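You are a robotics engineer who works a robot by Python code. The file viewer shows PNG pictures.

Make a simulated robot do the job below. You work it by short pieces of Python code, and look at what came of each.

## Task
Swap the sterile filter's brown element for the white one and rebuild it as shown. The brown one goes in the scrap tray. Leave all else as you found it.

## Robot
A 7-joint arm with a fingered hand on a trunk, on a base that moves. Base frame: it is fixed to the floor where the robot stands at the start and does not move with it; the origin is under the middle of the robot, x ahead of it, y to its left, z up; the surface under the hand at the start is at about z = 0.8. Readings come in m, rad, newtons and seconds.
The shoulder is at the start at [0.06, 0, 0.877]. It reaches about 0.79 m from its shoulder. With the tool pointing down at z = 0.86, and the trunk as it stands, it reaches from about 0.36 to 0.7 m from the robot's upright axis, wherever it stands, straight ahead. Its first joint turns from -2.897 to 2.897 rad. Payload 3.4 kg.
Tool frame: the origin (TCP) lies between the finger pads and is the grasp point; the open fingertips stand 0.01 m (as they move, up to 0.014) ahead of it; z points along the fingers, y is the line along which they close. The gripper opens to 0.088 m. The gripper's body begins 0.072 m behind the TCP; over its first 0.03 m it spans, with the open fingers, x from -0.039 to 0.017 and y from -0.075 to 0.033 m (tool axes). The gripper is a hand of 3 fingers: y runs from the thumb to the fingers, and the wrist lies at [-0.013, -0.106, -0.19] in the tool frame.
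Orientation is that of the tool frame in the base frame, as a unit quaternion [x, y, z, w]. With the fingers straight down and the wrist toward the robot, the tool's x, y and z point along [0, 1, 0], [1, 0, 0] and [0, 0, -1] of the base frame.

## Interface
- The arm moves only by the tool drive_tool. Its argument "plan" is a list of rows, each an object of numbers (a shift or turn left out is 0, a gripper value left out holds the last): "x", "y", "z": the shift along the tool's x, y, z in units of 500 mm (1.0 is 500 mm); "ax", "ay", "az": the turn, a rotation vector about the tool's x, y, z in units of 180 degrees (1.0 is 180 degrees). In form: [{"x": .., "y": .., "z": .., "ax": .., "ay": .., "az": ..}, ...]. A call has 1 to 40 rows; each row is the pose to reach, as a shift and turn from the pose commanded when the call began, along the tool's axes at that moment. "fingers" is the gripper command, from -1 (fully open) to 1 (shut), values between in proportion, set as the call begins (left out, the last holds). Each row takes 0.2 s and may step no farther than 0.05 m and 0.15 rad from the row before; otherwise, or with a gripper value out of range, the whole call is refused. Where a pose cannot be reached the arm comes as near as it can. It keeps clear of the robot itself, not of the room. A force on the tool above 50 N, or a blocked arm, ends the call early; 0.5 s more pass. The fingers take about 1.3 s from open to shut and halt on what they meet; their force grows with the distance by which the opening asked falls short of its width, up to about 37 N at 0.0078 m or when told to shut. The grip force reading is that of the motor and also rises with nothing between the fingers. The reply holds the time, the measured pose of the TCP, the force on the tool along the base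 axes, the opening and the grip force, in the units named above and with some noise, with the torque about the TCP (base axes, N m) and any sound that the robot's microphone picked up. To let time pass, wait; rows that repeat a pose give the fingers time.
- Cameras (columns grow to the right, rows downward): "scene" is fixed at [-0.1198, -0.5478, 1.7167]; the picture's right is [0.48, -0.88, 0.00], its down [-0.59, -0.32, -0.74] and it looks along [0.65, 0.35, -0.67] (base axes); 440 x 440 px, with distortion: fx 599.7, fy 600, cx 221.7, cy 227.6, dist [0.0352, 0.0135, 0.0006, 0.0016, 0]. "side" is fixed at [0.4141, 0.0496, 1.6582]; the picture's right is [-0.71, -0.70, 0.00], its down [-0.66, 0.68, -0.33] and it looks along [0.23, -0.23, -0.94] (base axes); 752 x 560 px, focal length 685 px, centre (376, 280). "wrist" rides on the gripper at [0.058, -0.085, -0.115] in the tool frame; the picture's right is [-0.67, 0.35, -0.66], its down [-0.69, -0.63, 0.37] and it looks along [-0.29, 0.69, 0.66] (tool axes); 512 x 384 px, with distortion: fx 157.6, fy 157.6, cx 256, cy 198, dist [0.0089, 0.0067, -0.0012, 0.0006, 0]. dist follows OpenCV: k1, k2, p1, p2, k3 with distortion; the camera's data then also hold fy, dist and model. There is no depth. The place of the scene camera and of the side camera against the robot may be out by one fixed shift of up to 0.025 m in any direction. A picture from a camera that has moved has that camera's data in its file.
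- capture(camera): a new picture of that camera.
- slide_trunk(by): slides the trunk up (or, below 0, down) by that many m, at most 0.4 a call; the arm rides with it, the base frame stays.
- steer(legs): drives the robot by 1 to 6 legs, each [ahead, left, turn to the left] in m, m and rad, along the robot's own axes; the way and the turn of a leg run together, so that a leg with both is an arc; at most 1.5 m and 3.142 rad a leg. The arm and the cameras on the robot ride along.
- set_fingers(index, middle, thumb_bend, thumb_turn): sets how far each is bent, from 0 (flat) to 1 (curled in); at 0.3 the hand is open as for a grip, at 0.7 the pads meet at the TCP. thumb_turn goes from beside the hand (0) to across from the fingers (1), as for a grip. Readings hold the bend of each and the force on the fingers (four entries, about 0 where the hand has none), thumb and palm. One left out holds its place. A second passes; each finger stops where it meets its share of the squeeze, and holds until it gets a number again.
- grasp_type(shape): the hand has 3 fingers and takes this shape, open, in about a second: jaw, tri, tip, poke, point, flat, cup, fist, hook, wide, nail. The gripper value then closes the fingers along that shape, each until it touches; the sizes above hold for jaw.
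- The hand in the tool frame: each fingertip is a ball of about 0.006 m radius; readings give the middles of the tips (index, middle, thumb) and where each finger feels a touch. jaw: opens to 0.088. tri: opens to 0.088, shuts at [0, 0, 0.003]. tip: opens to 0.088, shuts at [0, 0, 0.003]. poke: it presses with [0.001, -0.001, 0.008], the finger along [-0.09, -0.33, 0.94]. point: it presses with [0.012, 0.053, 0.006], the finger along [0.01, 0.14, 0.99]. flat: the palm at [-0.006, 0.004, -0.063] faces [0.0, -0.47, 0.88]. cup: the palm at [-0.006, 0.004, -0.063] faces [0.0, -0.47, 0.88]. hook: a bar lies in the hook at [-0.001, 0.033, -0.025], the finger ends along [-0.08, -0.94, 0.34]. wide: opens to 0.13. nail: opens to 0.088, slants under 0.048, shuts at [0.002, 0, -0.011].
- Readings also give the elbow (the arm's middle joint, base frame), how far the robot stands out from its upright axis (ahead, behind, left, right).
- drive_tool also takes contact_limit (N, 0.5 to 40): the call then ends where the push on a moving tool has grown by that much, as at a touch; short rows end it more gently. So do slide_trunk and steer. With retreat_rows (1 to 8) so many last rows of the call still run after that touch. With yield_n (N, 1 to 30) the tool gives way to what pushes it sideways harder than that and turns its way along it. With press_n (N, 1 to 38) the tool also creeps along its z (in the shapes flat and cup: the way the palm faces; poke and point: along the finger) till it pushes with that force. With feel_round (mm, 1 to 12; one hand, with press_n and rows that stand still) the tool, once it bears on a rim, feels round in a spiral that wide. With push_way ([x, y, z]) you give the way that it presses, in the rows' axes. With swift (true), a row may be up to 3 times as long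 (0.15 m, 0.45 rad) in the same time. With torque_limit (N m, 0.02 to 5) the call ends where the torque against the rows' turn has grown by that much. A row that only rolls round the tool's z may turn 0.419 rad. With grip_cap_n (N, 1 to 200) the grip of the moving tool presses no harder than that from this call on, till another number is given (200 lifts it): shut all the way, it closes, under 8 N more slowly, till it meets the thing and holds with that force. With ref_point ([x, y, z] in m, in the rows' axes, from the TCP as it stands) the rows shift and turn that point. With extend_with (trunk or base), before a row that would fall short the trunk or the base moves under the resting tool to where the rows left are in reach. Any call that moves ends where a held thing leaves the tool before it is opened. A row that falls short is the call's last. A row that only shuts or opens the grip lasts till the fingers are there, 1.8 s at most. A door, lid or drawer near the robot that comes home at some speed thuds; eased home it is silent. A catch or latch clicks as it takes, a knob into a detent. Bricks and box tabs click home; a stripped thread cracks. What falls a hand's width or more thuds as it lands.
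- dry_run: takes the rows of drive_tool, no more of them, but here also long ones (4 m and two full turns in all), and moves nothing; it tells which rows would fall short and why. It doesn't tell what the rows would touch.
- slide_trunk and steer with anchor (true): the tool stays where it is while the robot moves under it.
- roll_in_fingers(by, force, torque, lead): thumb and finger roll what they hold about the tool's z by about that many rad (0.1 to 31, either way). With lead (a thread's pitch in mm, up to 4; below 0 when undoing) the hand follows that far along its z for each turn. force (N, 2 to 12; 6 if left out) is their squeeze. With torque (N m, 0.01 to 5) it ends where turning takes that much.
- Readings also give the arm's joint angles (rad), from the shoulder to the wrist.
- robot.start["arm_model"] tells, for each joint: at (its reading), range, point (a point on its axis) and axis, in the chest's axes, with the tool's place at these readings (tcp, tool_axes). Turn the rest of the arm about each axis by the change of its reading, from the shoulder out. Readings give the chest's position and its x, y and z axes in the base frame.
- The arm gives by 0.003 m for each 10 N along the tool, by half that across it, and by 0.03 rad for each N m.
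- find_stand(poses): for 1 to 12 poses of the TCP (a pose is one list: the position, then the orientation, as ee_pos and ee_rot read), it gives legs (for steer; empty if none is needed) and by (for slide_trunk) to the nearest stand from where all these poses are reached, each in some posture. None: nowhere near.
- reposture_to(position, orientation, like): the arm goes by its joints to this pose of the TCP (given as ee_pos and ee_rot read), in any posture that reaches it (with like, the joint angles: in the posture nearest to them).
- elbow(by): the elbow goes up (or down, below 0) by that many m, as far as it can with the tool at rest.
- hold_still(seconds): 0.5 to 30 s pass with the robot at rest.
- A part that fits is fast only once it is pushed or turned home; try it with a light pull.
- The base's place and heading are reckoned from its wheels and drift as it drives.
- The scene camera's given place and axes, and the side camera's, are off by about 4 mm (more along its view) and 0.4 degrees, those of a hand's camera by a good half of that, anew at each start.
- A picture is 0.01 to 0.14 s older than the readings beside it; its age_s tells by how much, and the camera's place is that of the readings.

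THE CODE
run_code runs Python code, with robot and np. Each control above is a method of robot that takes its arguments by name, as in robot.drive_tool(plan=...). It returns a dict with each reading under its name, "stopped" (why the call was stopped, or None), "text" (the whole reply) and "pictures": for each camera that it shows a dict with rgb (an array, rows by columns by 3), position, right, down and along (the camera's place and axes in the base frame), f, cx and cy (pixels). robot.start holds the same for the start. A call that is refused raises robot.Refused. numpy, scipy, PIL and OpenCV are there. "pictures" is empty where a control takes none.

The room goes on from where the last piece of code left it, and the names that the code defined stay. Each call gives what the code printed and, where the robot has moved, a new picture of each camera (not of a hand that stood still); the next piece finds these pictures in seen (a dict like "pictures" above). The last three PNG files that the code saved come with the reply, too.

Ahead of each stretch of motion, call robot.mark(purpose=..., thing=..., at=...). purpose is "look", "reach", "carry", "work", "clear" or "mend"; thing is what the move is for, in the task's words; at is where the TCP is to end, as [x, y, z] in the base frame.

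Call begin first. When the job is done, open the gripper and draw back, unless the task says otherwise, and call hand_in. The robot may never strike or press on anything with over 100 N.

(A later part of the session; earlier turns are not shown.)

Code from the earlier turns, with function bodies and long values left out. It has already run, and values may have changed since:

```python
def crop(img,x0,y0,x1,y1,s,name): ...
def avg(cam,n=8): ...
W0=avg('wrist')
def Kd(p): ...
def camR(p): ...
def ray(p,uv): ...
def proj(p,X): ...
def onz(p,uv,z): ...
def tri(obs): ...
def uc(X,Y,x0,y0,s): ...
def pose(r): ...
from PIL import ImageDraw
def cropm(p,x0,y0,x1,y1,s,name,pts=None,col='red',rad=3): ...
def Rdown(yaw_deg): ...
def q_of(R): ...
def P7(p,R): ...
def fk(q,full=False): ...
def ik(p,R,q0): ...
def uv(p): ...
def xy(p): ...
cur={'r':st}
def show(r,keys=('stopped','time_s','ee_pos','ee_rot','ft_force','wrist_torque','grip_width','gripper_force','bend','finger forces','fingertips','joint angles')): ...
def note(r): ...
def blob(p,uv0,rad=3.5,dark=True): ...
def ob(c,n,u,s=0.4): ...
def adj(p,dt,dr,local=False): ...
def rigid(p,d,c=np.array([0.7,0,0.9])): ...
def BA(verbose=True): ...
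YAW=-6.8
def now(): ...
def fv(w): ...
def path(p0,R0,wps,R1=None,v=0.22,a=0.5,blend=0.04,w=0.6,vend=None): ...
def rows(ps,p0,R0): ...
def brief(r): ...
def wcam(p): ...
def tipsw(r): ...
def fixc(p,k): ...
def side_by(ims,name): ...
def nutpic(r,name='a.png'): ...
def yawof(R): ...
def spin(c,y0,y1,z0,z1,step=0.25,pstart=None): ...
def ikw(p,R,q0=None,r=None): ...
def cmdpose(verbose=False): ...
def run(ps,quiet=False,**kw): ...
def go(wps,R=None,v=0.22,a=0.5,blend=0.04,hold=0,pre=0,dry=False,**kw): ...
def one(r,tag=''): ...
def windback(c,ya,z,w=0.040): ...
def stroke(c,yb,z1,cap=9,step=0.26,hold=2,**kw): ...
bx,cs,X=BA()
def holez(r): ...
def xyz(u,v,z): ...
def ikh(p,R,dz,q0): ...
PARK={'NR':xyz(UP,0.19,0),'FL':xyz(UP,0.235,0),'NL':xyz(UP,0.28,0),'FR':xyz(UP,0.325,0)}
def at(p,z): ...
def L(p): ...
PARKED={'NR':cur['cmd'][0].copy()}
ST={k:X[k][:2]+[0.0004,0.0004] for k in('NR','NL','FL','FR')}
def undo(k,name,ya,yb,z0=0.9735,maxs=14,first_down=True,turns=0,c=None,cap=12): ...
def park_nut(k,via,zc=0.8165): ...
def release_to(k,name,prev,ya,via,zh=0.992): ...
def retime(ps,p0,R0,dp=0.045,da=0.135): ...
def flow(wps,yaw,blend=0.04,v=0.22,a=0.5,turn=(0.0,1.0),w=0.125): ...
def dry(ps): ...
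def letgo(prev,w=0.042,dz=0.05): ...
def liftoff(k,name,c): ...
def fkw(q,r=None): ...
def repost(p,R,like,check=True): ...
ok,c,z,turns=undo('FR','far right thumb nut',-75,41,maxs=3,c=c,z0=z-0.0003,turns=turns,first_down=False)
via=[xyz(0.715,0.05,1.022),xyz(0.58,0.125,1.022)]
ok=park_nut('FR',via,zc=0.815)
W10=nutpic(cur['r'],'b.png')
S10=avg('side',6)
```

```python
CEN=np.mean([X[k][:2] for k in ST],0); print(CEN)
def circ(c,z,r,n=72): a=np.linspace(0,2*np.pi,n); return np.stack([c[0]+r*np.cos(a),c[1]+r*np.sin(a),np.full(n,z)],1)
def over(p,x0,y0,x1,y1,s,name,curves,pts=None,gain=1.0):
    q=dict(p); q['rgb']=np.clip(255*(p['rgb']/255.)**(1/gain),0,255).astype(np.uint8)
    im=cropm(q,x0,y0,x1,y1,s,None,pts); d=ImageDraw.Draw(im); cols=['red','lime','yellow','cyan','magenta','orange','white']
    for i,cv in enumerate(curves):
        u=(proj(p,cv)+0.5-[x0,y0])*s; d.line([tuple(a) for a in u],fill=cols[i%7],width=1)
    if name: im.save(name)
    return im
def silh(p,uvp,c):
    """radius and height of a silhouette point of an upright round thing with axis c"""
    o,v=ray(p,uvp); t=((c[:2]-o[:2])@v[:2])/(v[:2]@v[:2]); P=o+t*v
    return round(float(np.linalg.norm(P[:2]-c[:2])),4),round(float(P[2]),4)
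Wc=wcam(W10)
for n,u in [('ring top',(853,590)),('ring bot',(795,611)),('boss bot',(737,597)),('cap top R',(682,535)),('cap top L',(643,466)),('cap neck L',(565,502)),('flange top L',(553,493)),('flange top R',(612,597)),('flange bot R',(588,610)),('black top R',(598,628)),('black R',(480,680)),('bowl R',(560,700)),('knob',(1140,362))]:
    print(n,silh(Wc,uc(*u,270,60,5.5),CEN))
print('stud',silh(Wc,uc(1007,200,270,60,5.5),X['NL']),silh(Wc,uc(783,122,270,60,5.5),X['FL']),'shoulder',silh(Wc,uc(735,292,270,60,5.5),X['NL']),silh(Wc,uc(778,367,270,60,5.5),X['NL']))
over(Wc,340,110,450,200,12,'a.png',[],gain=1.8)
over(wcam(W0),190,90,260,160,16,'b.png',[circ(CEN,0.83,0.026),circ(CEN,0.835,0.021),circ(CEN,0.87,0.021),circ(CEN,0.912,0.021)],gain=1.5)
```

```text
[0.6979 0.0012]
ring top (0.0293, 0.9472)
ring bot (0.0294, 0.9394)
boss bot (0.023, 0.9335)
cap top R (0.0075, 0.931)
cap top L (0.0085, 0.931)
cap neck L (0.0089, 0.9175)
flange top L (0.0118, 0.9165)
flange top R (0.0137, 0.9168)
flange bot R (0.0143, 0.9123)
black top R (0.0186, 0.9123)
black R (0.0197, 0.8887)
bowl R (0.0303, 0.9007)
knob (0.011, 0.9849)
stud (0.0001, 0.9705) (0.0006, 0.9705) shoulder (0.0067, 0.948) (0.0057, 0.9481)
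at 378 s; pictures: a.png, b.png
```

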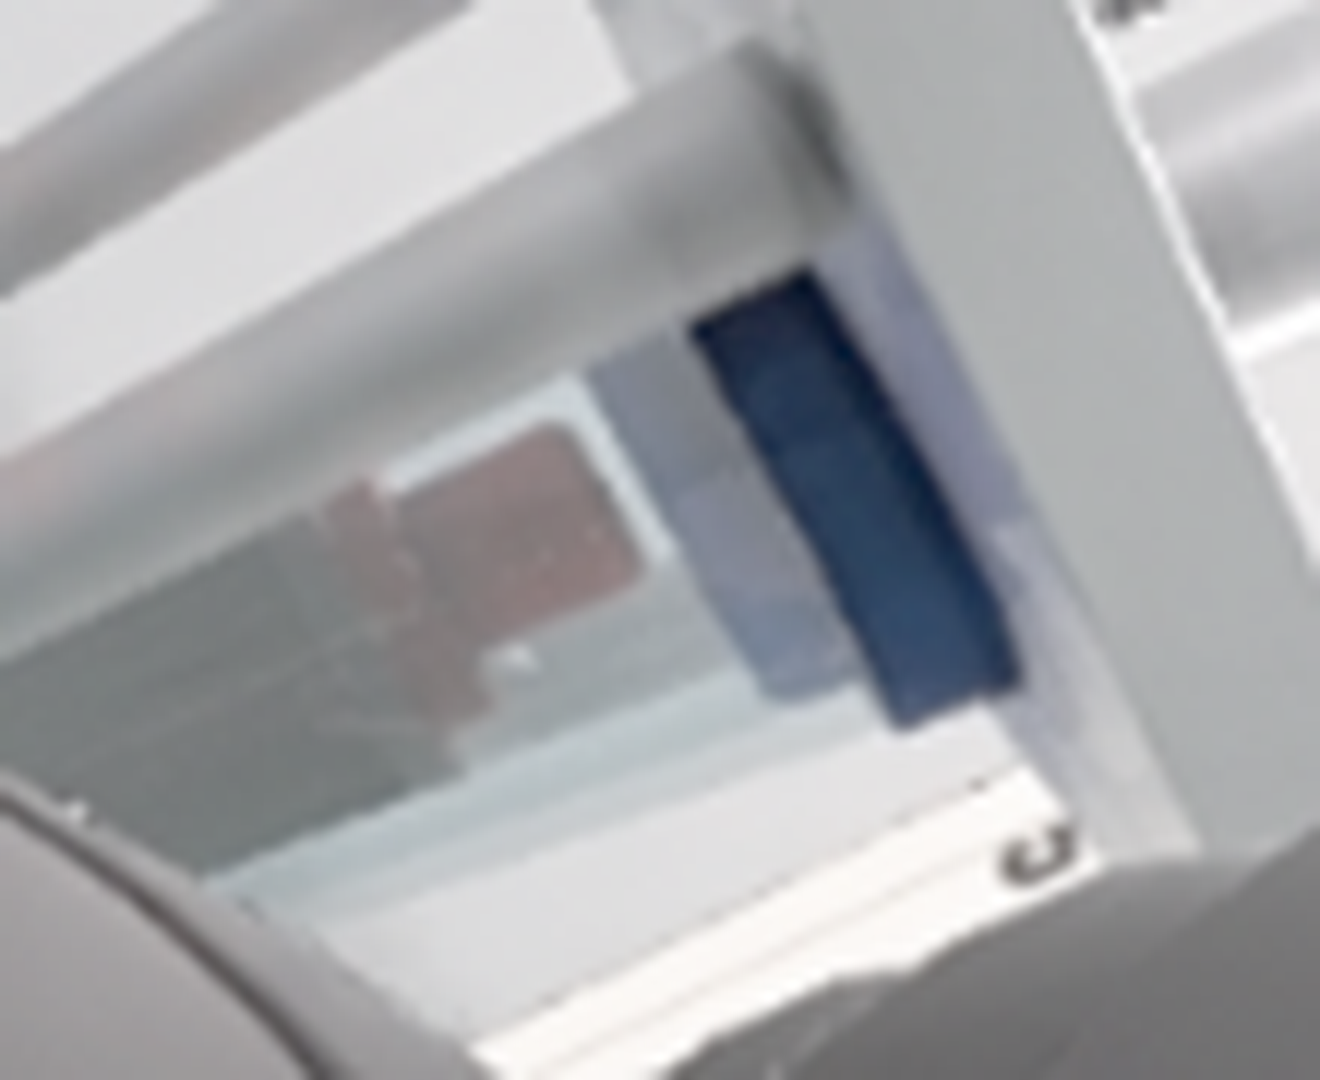

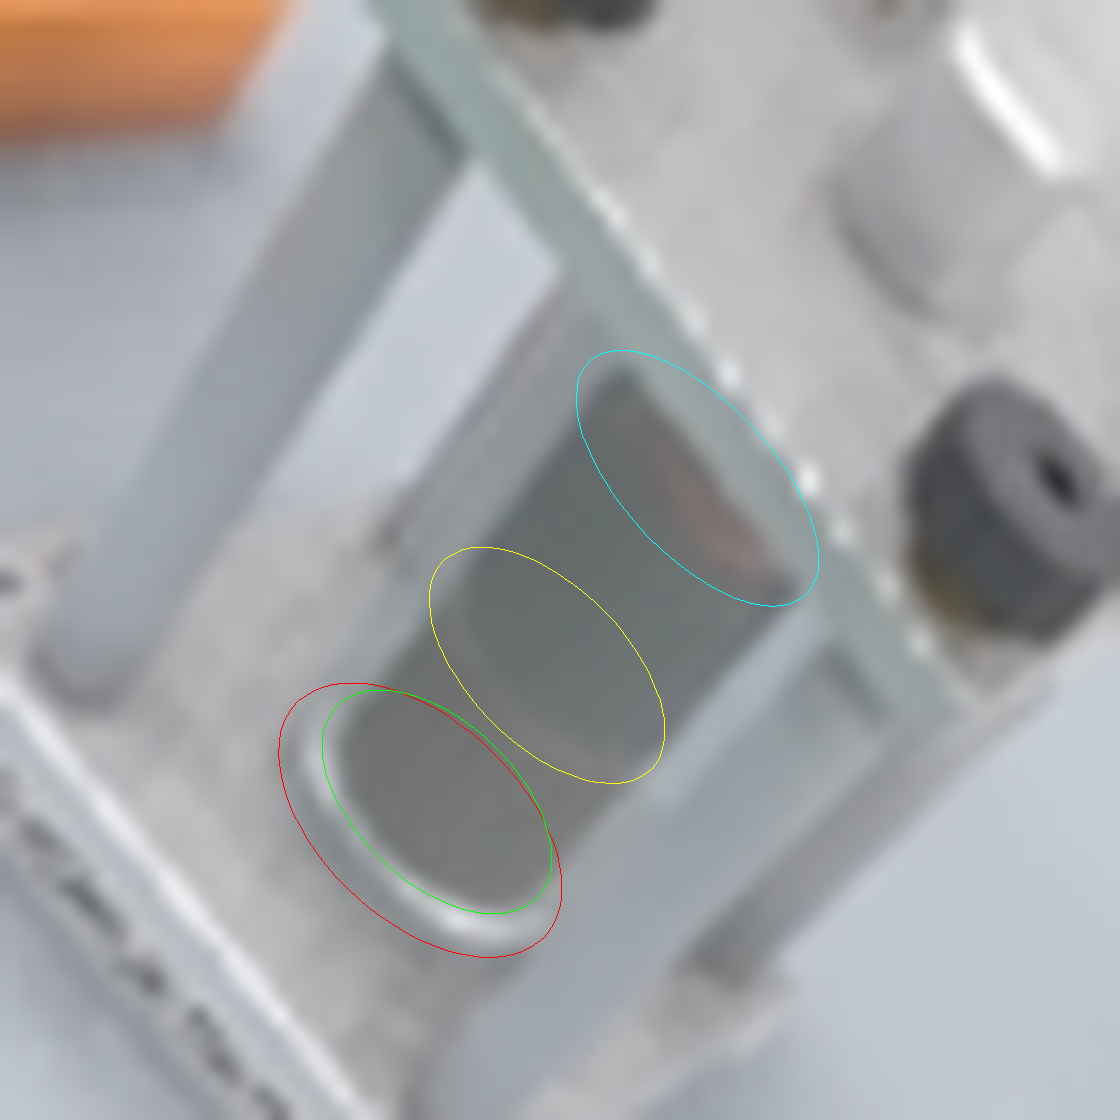

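```python
letgo('far right thumb nut')
VD=xyz(0,1,0); UD=xyz(1,0,0)
CK=at(X['K'][:2]+[0.0005,0.0002],0)+VD*0.001
robot.mark(purpose='reach',thing='filter lid',at=L(at(CK,0.974)))
ps=flow([at(cur['cmd'][0],0.93),xyz(0.59,0.125,1.02),at(CK,1.02),at(CK,1.005)],YAW,blend=[0.04,0.04,0.012])
if dry(ps): r=run(ps)
r=note(robot.grasp_type(shape='jaw'))
r=go([at(CK,0.974)],v=0.08,fingers=fv(0.042))
W11=avg('wrist',3); C11=avg('scene',4)
over(wcam(W11),170,150,310,300,7,'a.png',[circ(X['K'],0.9843,0.011)],list(tipsw(r)))
over(fixc(C11,'C'),145,135,215,205,13,'b.png',[circ(X['K'],0.9843,0.011)],list(tipsw(r)))
```

```text
10 rows: every row is in reach
time_s: 382.8 | ee_pos: [0.6981, 0.0022, 1.0032] | ee_rot: [0.748, 0.663, 0.0, -0.001] | ft_force: [-0.5, -0.5, -0.3] | wrist_torque: [0.01, 0.0, 0.03] | grip_width: 0.0412 | gripper_force: 0.1 | bend: [0.51, 0.93, 0.51, 1.0] | finger forces: [0.0, 0.1, 0.0, 0.1, 0.0, 0.1] | fingertips: [[-0.0001, 0.0274, 0.0029], [-0.0077, -0.0035, -0.0401], [0.0007, -0.0277, 0.0016]] | joint angles: [0.735, 0.202, 0.766, 1.478, -0.159, 0.874, 0.037] | joints allow a turn about the tool's z of: [1.745, -1.396]
time_s: 385.1 | ee_pos: [0.6988, 0.0029, 0.9742] | ee_rot: [0.748, 0.663, 0.0, -0.001] | ft_force: [0.5, -0.4, -0.7] | wrist_torque: [-0.01, 0.02, 0.0] | grip_width: 0.0434 | gripper_force: 0.0 | bend: [0.51, 0.5, 0.5, 1.0] | finger forces: [0.1, 0.0, 0.1, 0.0, 0.1, 0.0] | fingertips: [[0.005, 0.0264, 0.0027], [-0.0086, 0.0286, 0.0024], [-0.0001, -0.0275, 0.0022]] | joint angles: [0.735, 0.202, 0.754, 1.571, -0.162, 0.78, 0.042] | joints allow a turn about the tool's z of: [1.745, -1.571]
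at 385 s; pictures: scene, wrist, side, a.png, b.png
```

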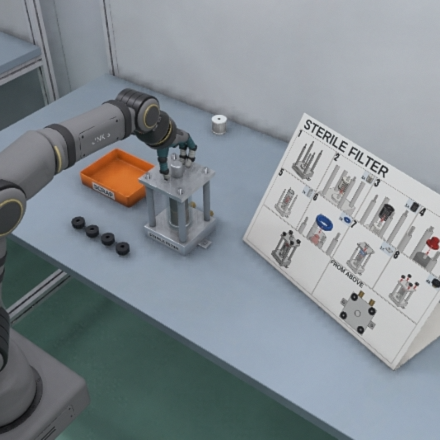

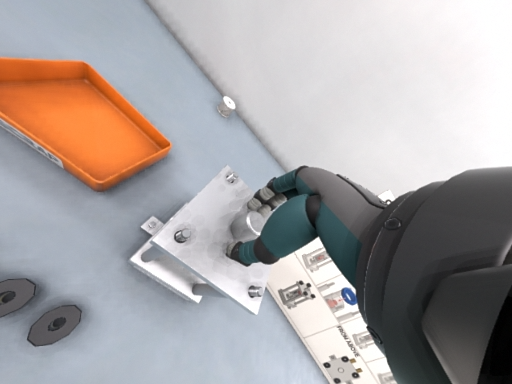

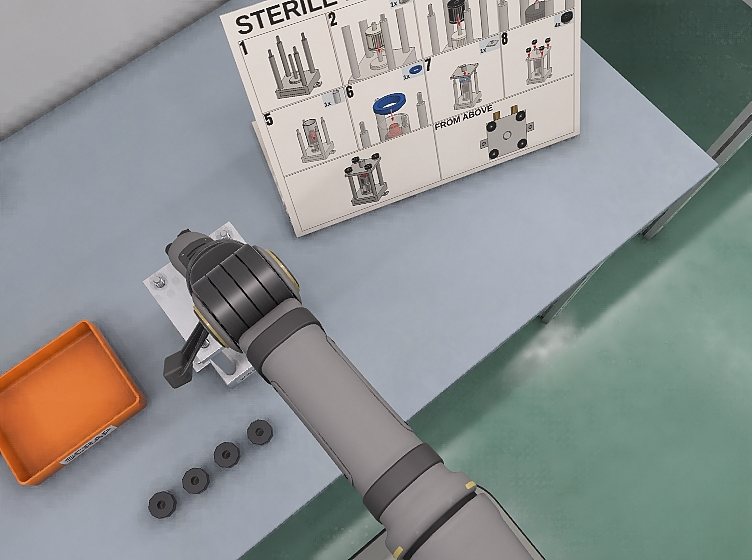

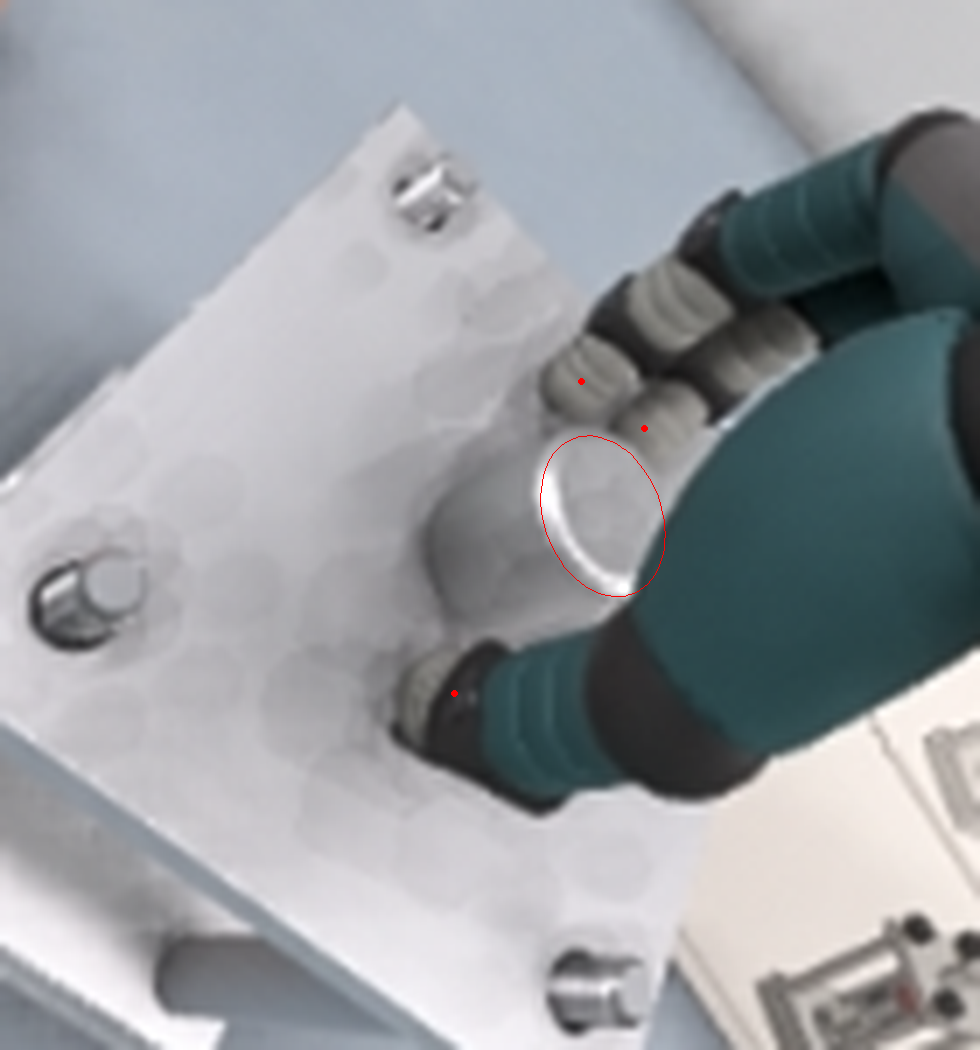

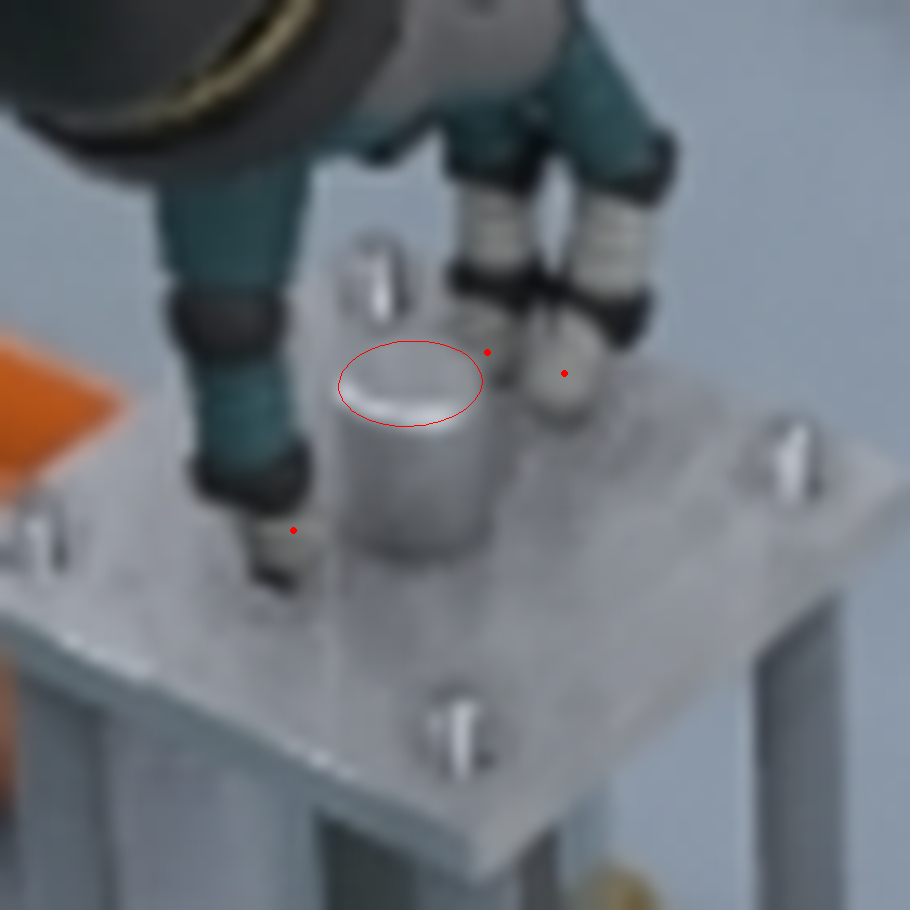

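```python
r=run([cur['cmd']]*3,fingers=1,grip_cap_n=20)
REFV={'lid':(avg('wrist',3),r,cur['cmd'])}
PARK['lid']=xyz(0.575,-0.26,0)
robot.mark(purpose='carry',thing='filter lid',at=L(at(PARK['lid'],0.826)))
r=go([at(CK,1.004)],v=0.04,contact_limit=12,hold=2)
W12=avg('wrist',3); C12=avg('scene',4); REFV['lidup']=(W12,r,cur['cmd'])
side_by([cropm(REFV['lid'][0],130,150,300,320,4.5,None),cropm(W12,130,150,300,320,4.5,None)],'a.png')
cropm(C12,130,125,225,230,9,'b.png')
```

```text
time_s: 387.0 | ee_pos: [0.6993, 0.0031, 0.974] | ee_rot: [0.748, 0.664, 0.0, -0.001] | ft_force: [0.6, -0.5, 0.5] | mean force: [0.88, 0.11, -0.18] | wrist_torque: [-0.01, -0.01, 0.0] | grip_width: 0.0163 | gripper_force: 14.2 | bend: [0.64, 0.63, 0.61, 1.0] | finger forces: [8.6, 3.9, 0.0, 0.0, 11.7, 0.0] | fingertips: [[0.0051, 0.0122, 0.0032], [-0.0085, 0.0137, 0.0025], [-0.0003, -0.0161, 0.0022]] | touch: [[0.0037, 0.0104, 0.0031], [-0.0084, 0.01, 0.0027], [0.0001, -0.0111, 0.002]] | joint angles: [0.735, 0.204, 0.754, 1.569, -0.162, 0.78, 0.042] | joints allow a turn about the tool's z of: [1.745, -1.571]
time_s: 388.8 | ee_pos: [0.6993, 0.0026, 1.004] | ee_rot: [0.748, 0.664, 0.0, -0.001] | ft_force: [0.1, -0.5, -3.9] | mean force: [-0.23, -0.17, -3.27] | wrist_torque: [0.02, 0.01, -0.01] | grip_width: 0.0141 | gripper_force: 20.4 | bend: [0.64, 0.64, 0.61, 1.0] | finger forces: [13.2, 7.2, 0.0, 0.0, 18.1, 0.0] | fingertips: [[0.0042, 0.013, 0.0039], [-0.009, 0.0134, 0.0029], [-0.0003, -0.0161, 0.0022]] | touch: [[0.0027, 0.0104, 0.004], [-0.0074, 0.01, 0.0031], [-0.0003, -0.0122, 0.0019]] | joint angles: [0.78, 0.218, 0.827, 1.473, -0.19, 0.876, 0.056] | joints allow a turn about the tool's z of: [1.571, -1.396]
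at 389 s; pictures: scene, wrist, side, a.png, b.png
```

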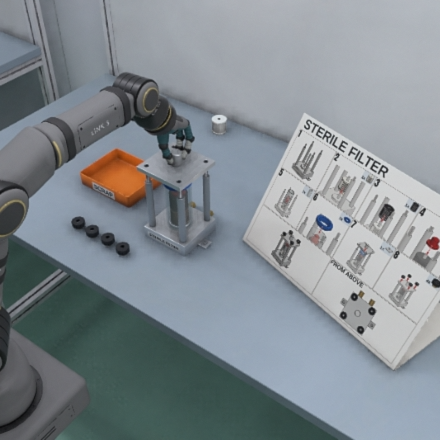

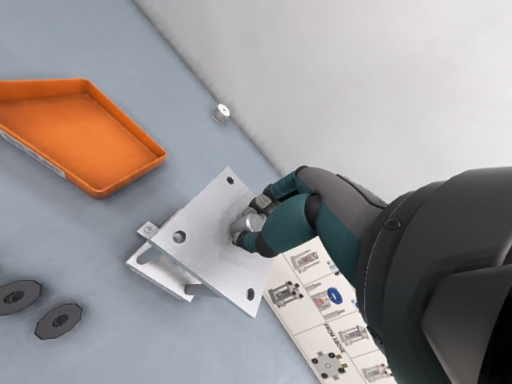

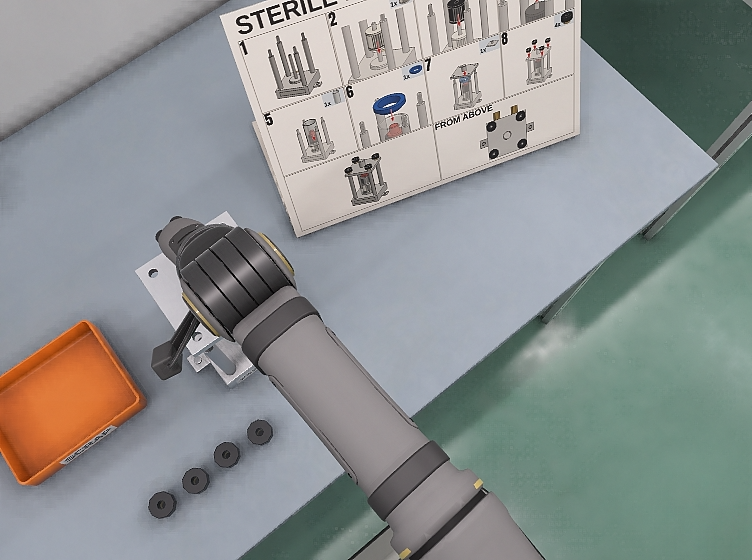

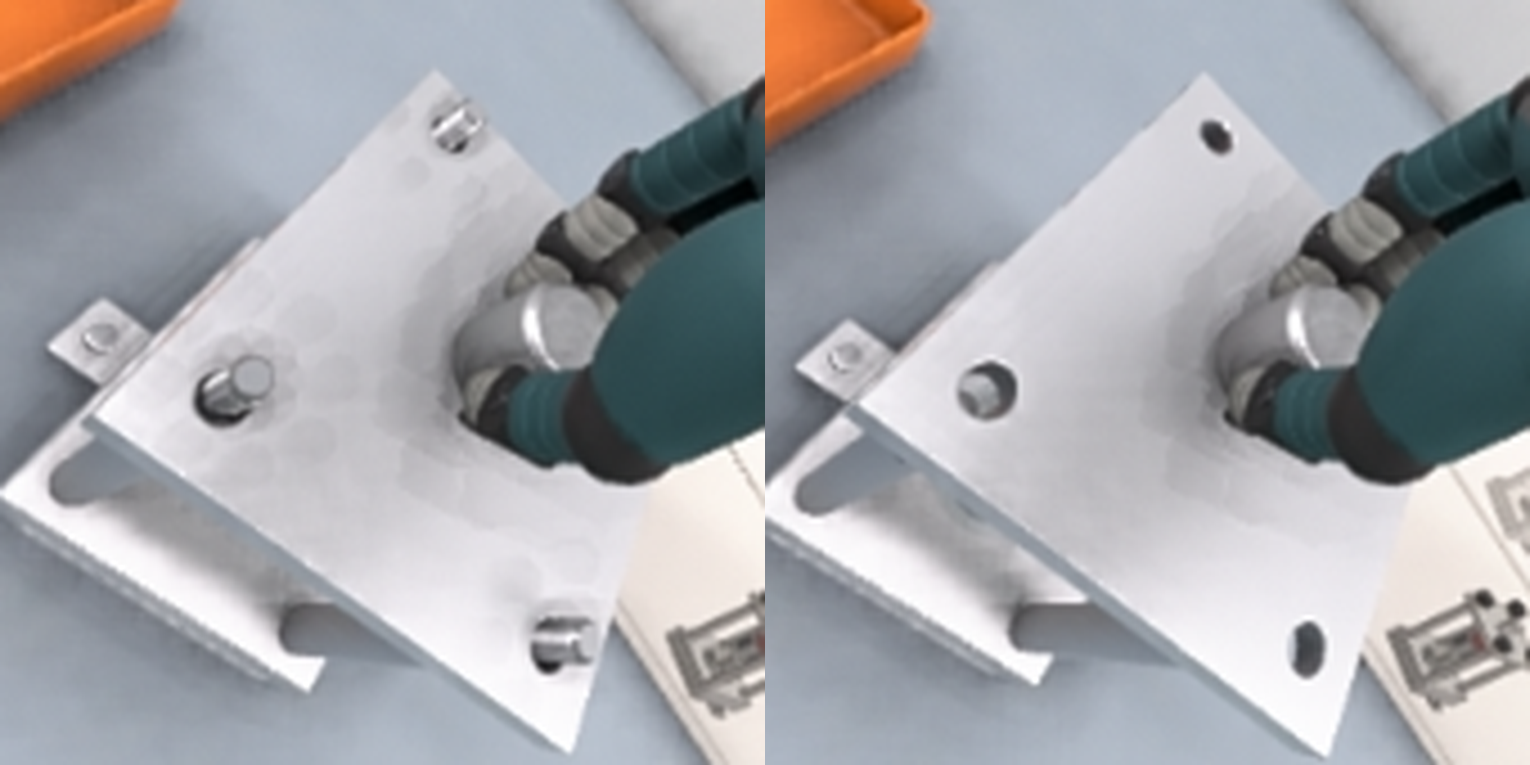

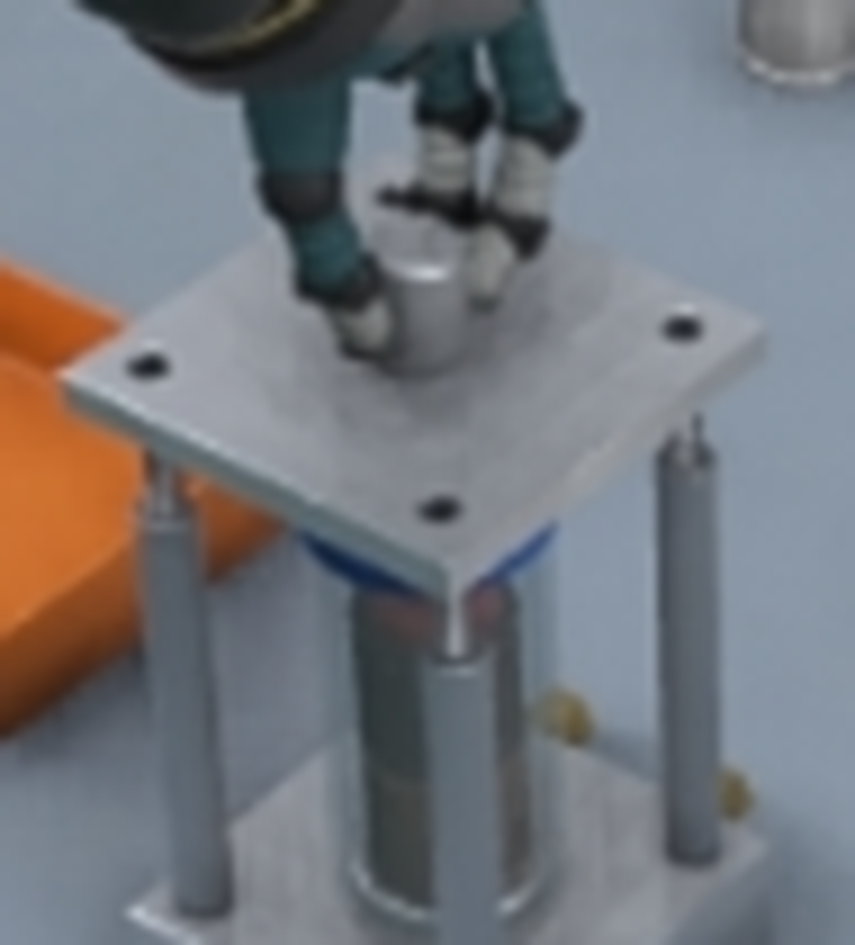

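```python
ps=flow([at(CK,1.018),xyz(0.60,-0.12,1.018),at(PARK['lid'],0.93),at(PARK['lid'],0.831)],YAW,blend=[0.012,0.07,0.05],v=0.18,a=0.35)
if dry(ps):
    r=run(ps)
    r=go([at(PARK['lid'],0.819)],v=0.012,contact_limit=5); PARKED['lid']=cur['cmd'][0].copy(); print(PARKED['lid'])
W13=avg('wrist',3); REFV['lidpark']=(W13,r,cur['cmd']); S13=avg('side',6); C13=avg('scene',6)
side_by([cropm(W12,130,150,300,320,4.5,None),cropm(W13,130,150,300,320,4.5,None)],'a.png')
over(fixc(S13,'S'),140,220,310,390,6.5,'b.png',[circ(CEN,0.9472,0.0293),circ(CEN,0.931,0.008)],[at(X[k],0.9705) for k in ST])
over(fixc(C13,'C'),130,145,225,265,9,'c.png',[circ(CEN,0.9472,0.0293),circ(CEN,0.931,0.008)],[at(X[k],0.9705) for k in ST])
```

```text
17 rows: every row is in reach
time_s: 392.7 | ee_pos: [0.5388, -0.3285, 0.8311] | ee_rot: [0.748, 0.664, 0.002, -0.001] | ft_force: [0.3, 0.3, -3.9] | wrist_torque: [0.0, -0.01, 0.02] | grip_width: 0.014 | gripper_force: 19.7 | bend: [0.64, 0.64, 0.61, 1.0] | finger forces: [12.7, 7.7, 0.0, 0.0, 18.4, 0.0] | fingertips: [[0.0039, 0.0119, 0.0038], [-0.009, 0.0134, 0.0029], [-0.0003, -0.0161, 0.0022]] | touch: [[0.0027, 0.0101, 0.0036], [-0.0078, 0.01, 0.0034], [0.0001, -0.0112, 0.0017]] | joint angles: [1.37, 0.632, 0.578, 1.464, 0.274, 0.75, -1.117] | joints allow a turn about the tool's z of: [2.793, -0.873]
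time_s: 394.4 | ee_pos: [0.5387, -0.3292, 0.827] | ee_rot: [0.748, 0.664, 0.002, -0.001] | ft_force: [0.5, -0.4, -1.1] | wrist_torque: [-0.02, -0.06, 0.02] | grip_width: 0.0141 | gripper_force: 19.6 | bend: [0.64, 0.64, 0.61, 1.0] | finger forces: [13.4, 8.4, 0.1, 0.1, 18.9, 0.0] | fingertips: [[0.0039, 0.0119, 0.0038], [-0.009, 0.0134, 0.0029], [-0.0003, -0.0161, 0.0022]] | touch: [[0.0031, 0.0109, 0.0038], [-0.0082, 0.0102, 0.0036], [0.0007, -0.0123, 0.0019]] | joint angles: [1.372, 0.639, 0.578, 1.473, 0.276, 0.737, -1.126] | joints allow a turn about the tool's z of: [2.793, -0.873] | stopped in row 6: the force on the tool changed by as much as was asked; the commanded pose now lies on the row's line, as far along as the tool got
[ 0.5385 -0.3279  0.8263]
at 394 s; pictures: scene, wrist, side, a.png, b.png, c.png
```

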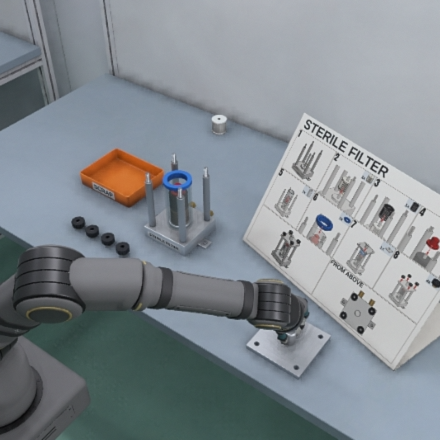

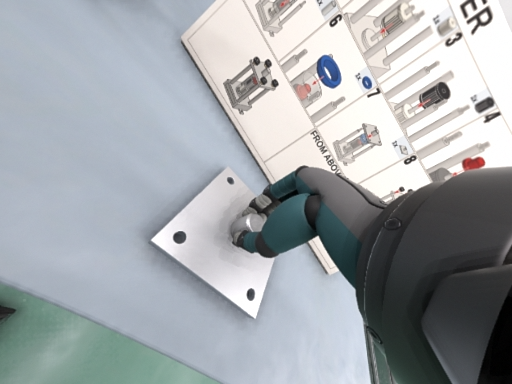

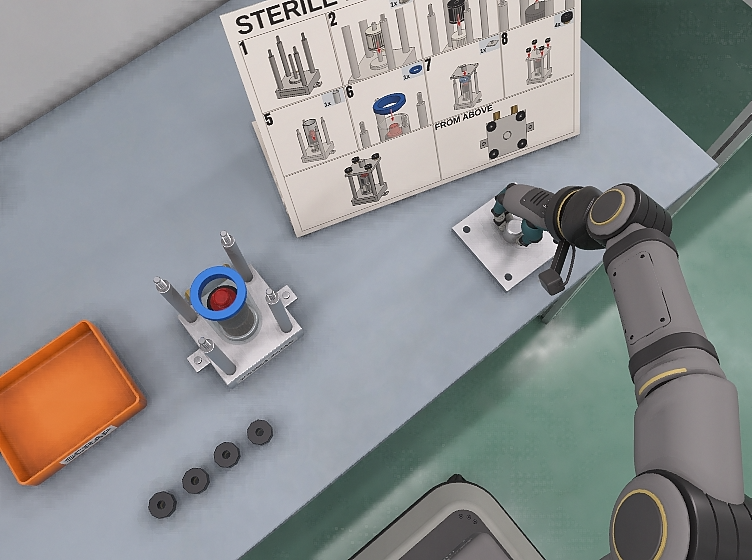

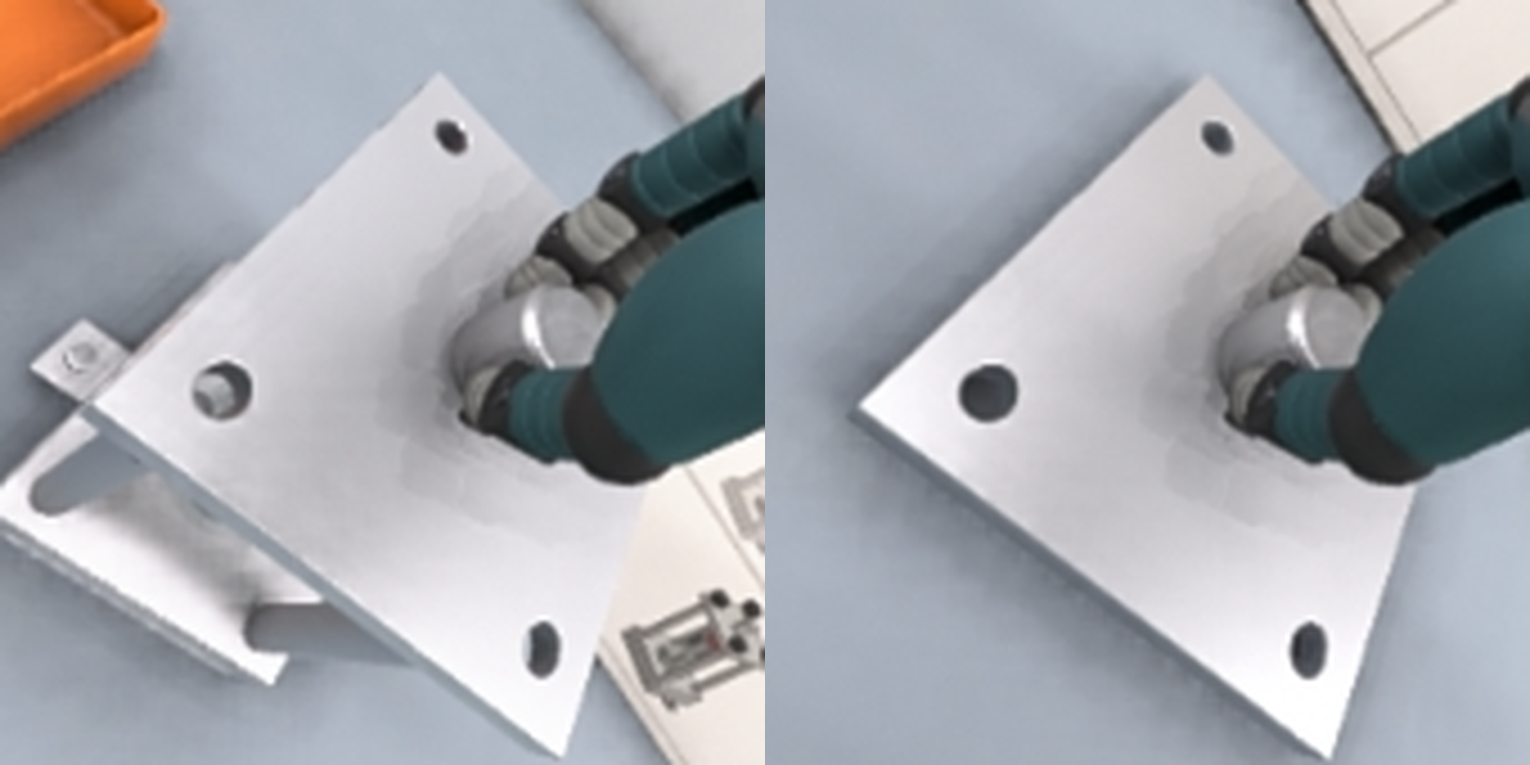

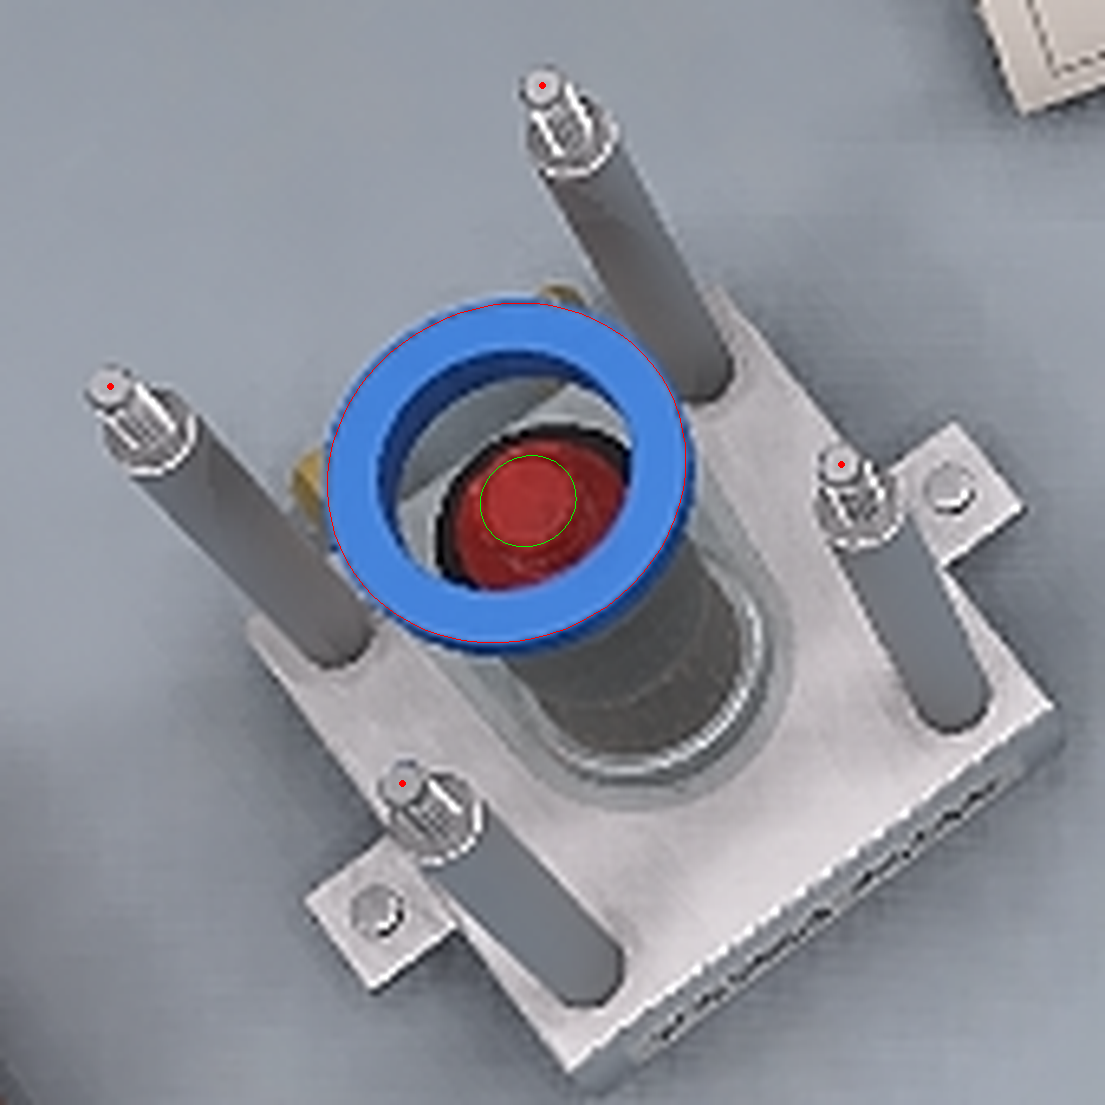

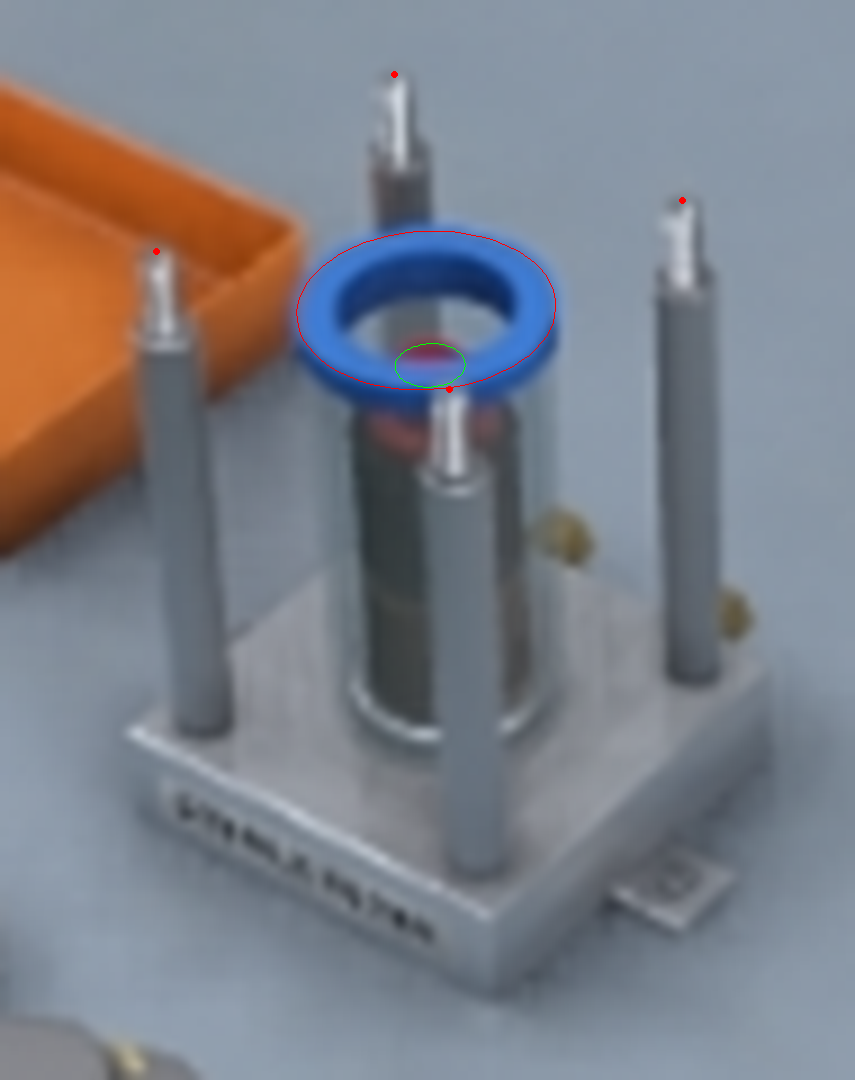

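```python
letgo('filter lid',w=0.078)
CC=at(CEN+[0.0006,0.0002],0)+VD*0.001      # jaw's grip place over the filter's axis
robot.mark(purpose='reach',thing='blue seal ring',at=L(at(CC,0.948)))
ps=flow([at(cur['cmd'][0],0.90),xyz(0.63,-0.06,1.015),at(CC,1.015),at(CC,0.948)],YAW,blend=[0.05,0.06,0.025])
if dry(ps): r=run(ps)
W14=avg('wrist',3); C14=avg('scene',4)
over(wcam(W14),150,140,310,310,6.5,'a.png',[circ(CEN,0.9472,0.0295),circ(CEN,0.9394,0.0295)],list(tipsw(r))+[at(X[k],0.9705) for k in ST])
over(fixc(C14,'C'),140,140,215,215,13,'b.png',[circ(CEN,0.9472,0.0295)],list(tipsw(r)))
```

```text
14 rows: every row is in reach
time_s: 399.3 | ee_pos: [0.699, 0.0042, 0.9461] | ee_rot: [0.748, 0.663, 0.001, -0.001] | ft_force: [-0.2, -0.2, 0.5] | wrist_torque: [-0.01, 0.02, -0.02] | grip_width: 0.0788 | gripper_force: 0.0 | bend: [0.35, 0.35, 0.33, 0.98] | finger forces: [0.0, 0.0, 0.0, 0.1, 0.1, 0.0] | fingertips: [[0.0042, 0.0451, 0.0041], [-0.0096, 0.0453, 0.0037], [-0.0001, -0.0461, 0.0029]] | joint angles: [0.698, 0.213, 0.71, 1.642, -0.171, 0.695, 0.051] | joints allow a turn about the tool's z of: [1.92, -1.571]
at 399 s; pictures: scene, wrist, side, a.png, b.png
```

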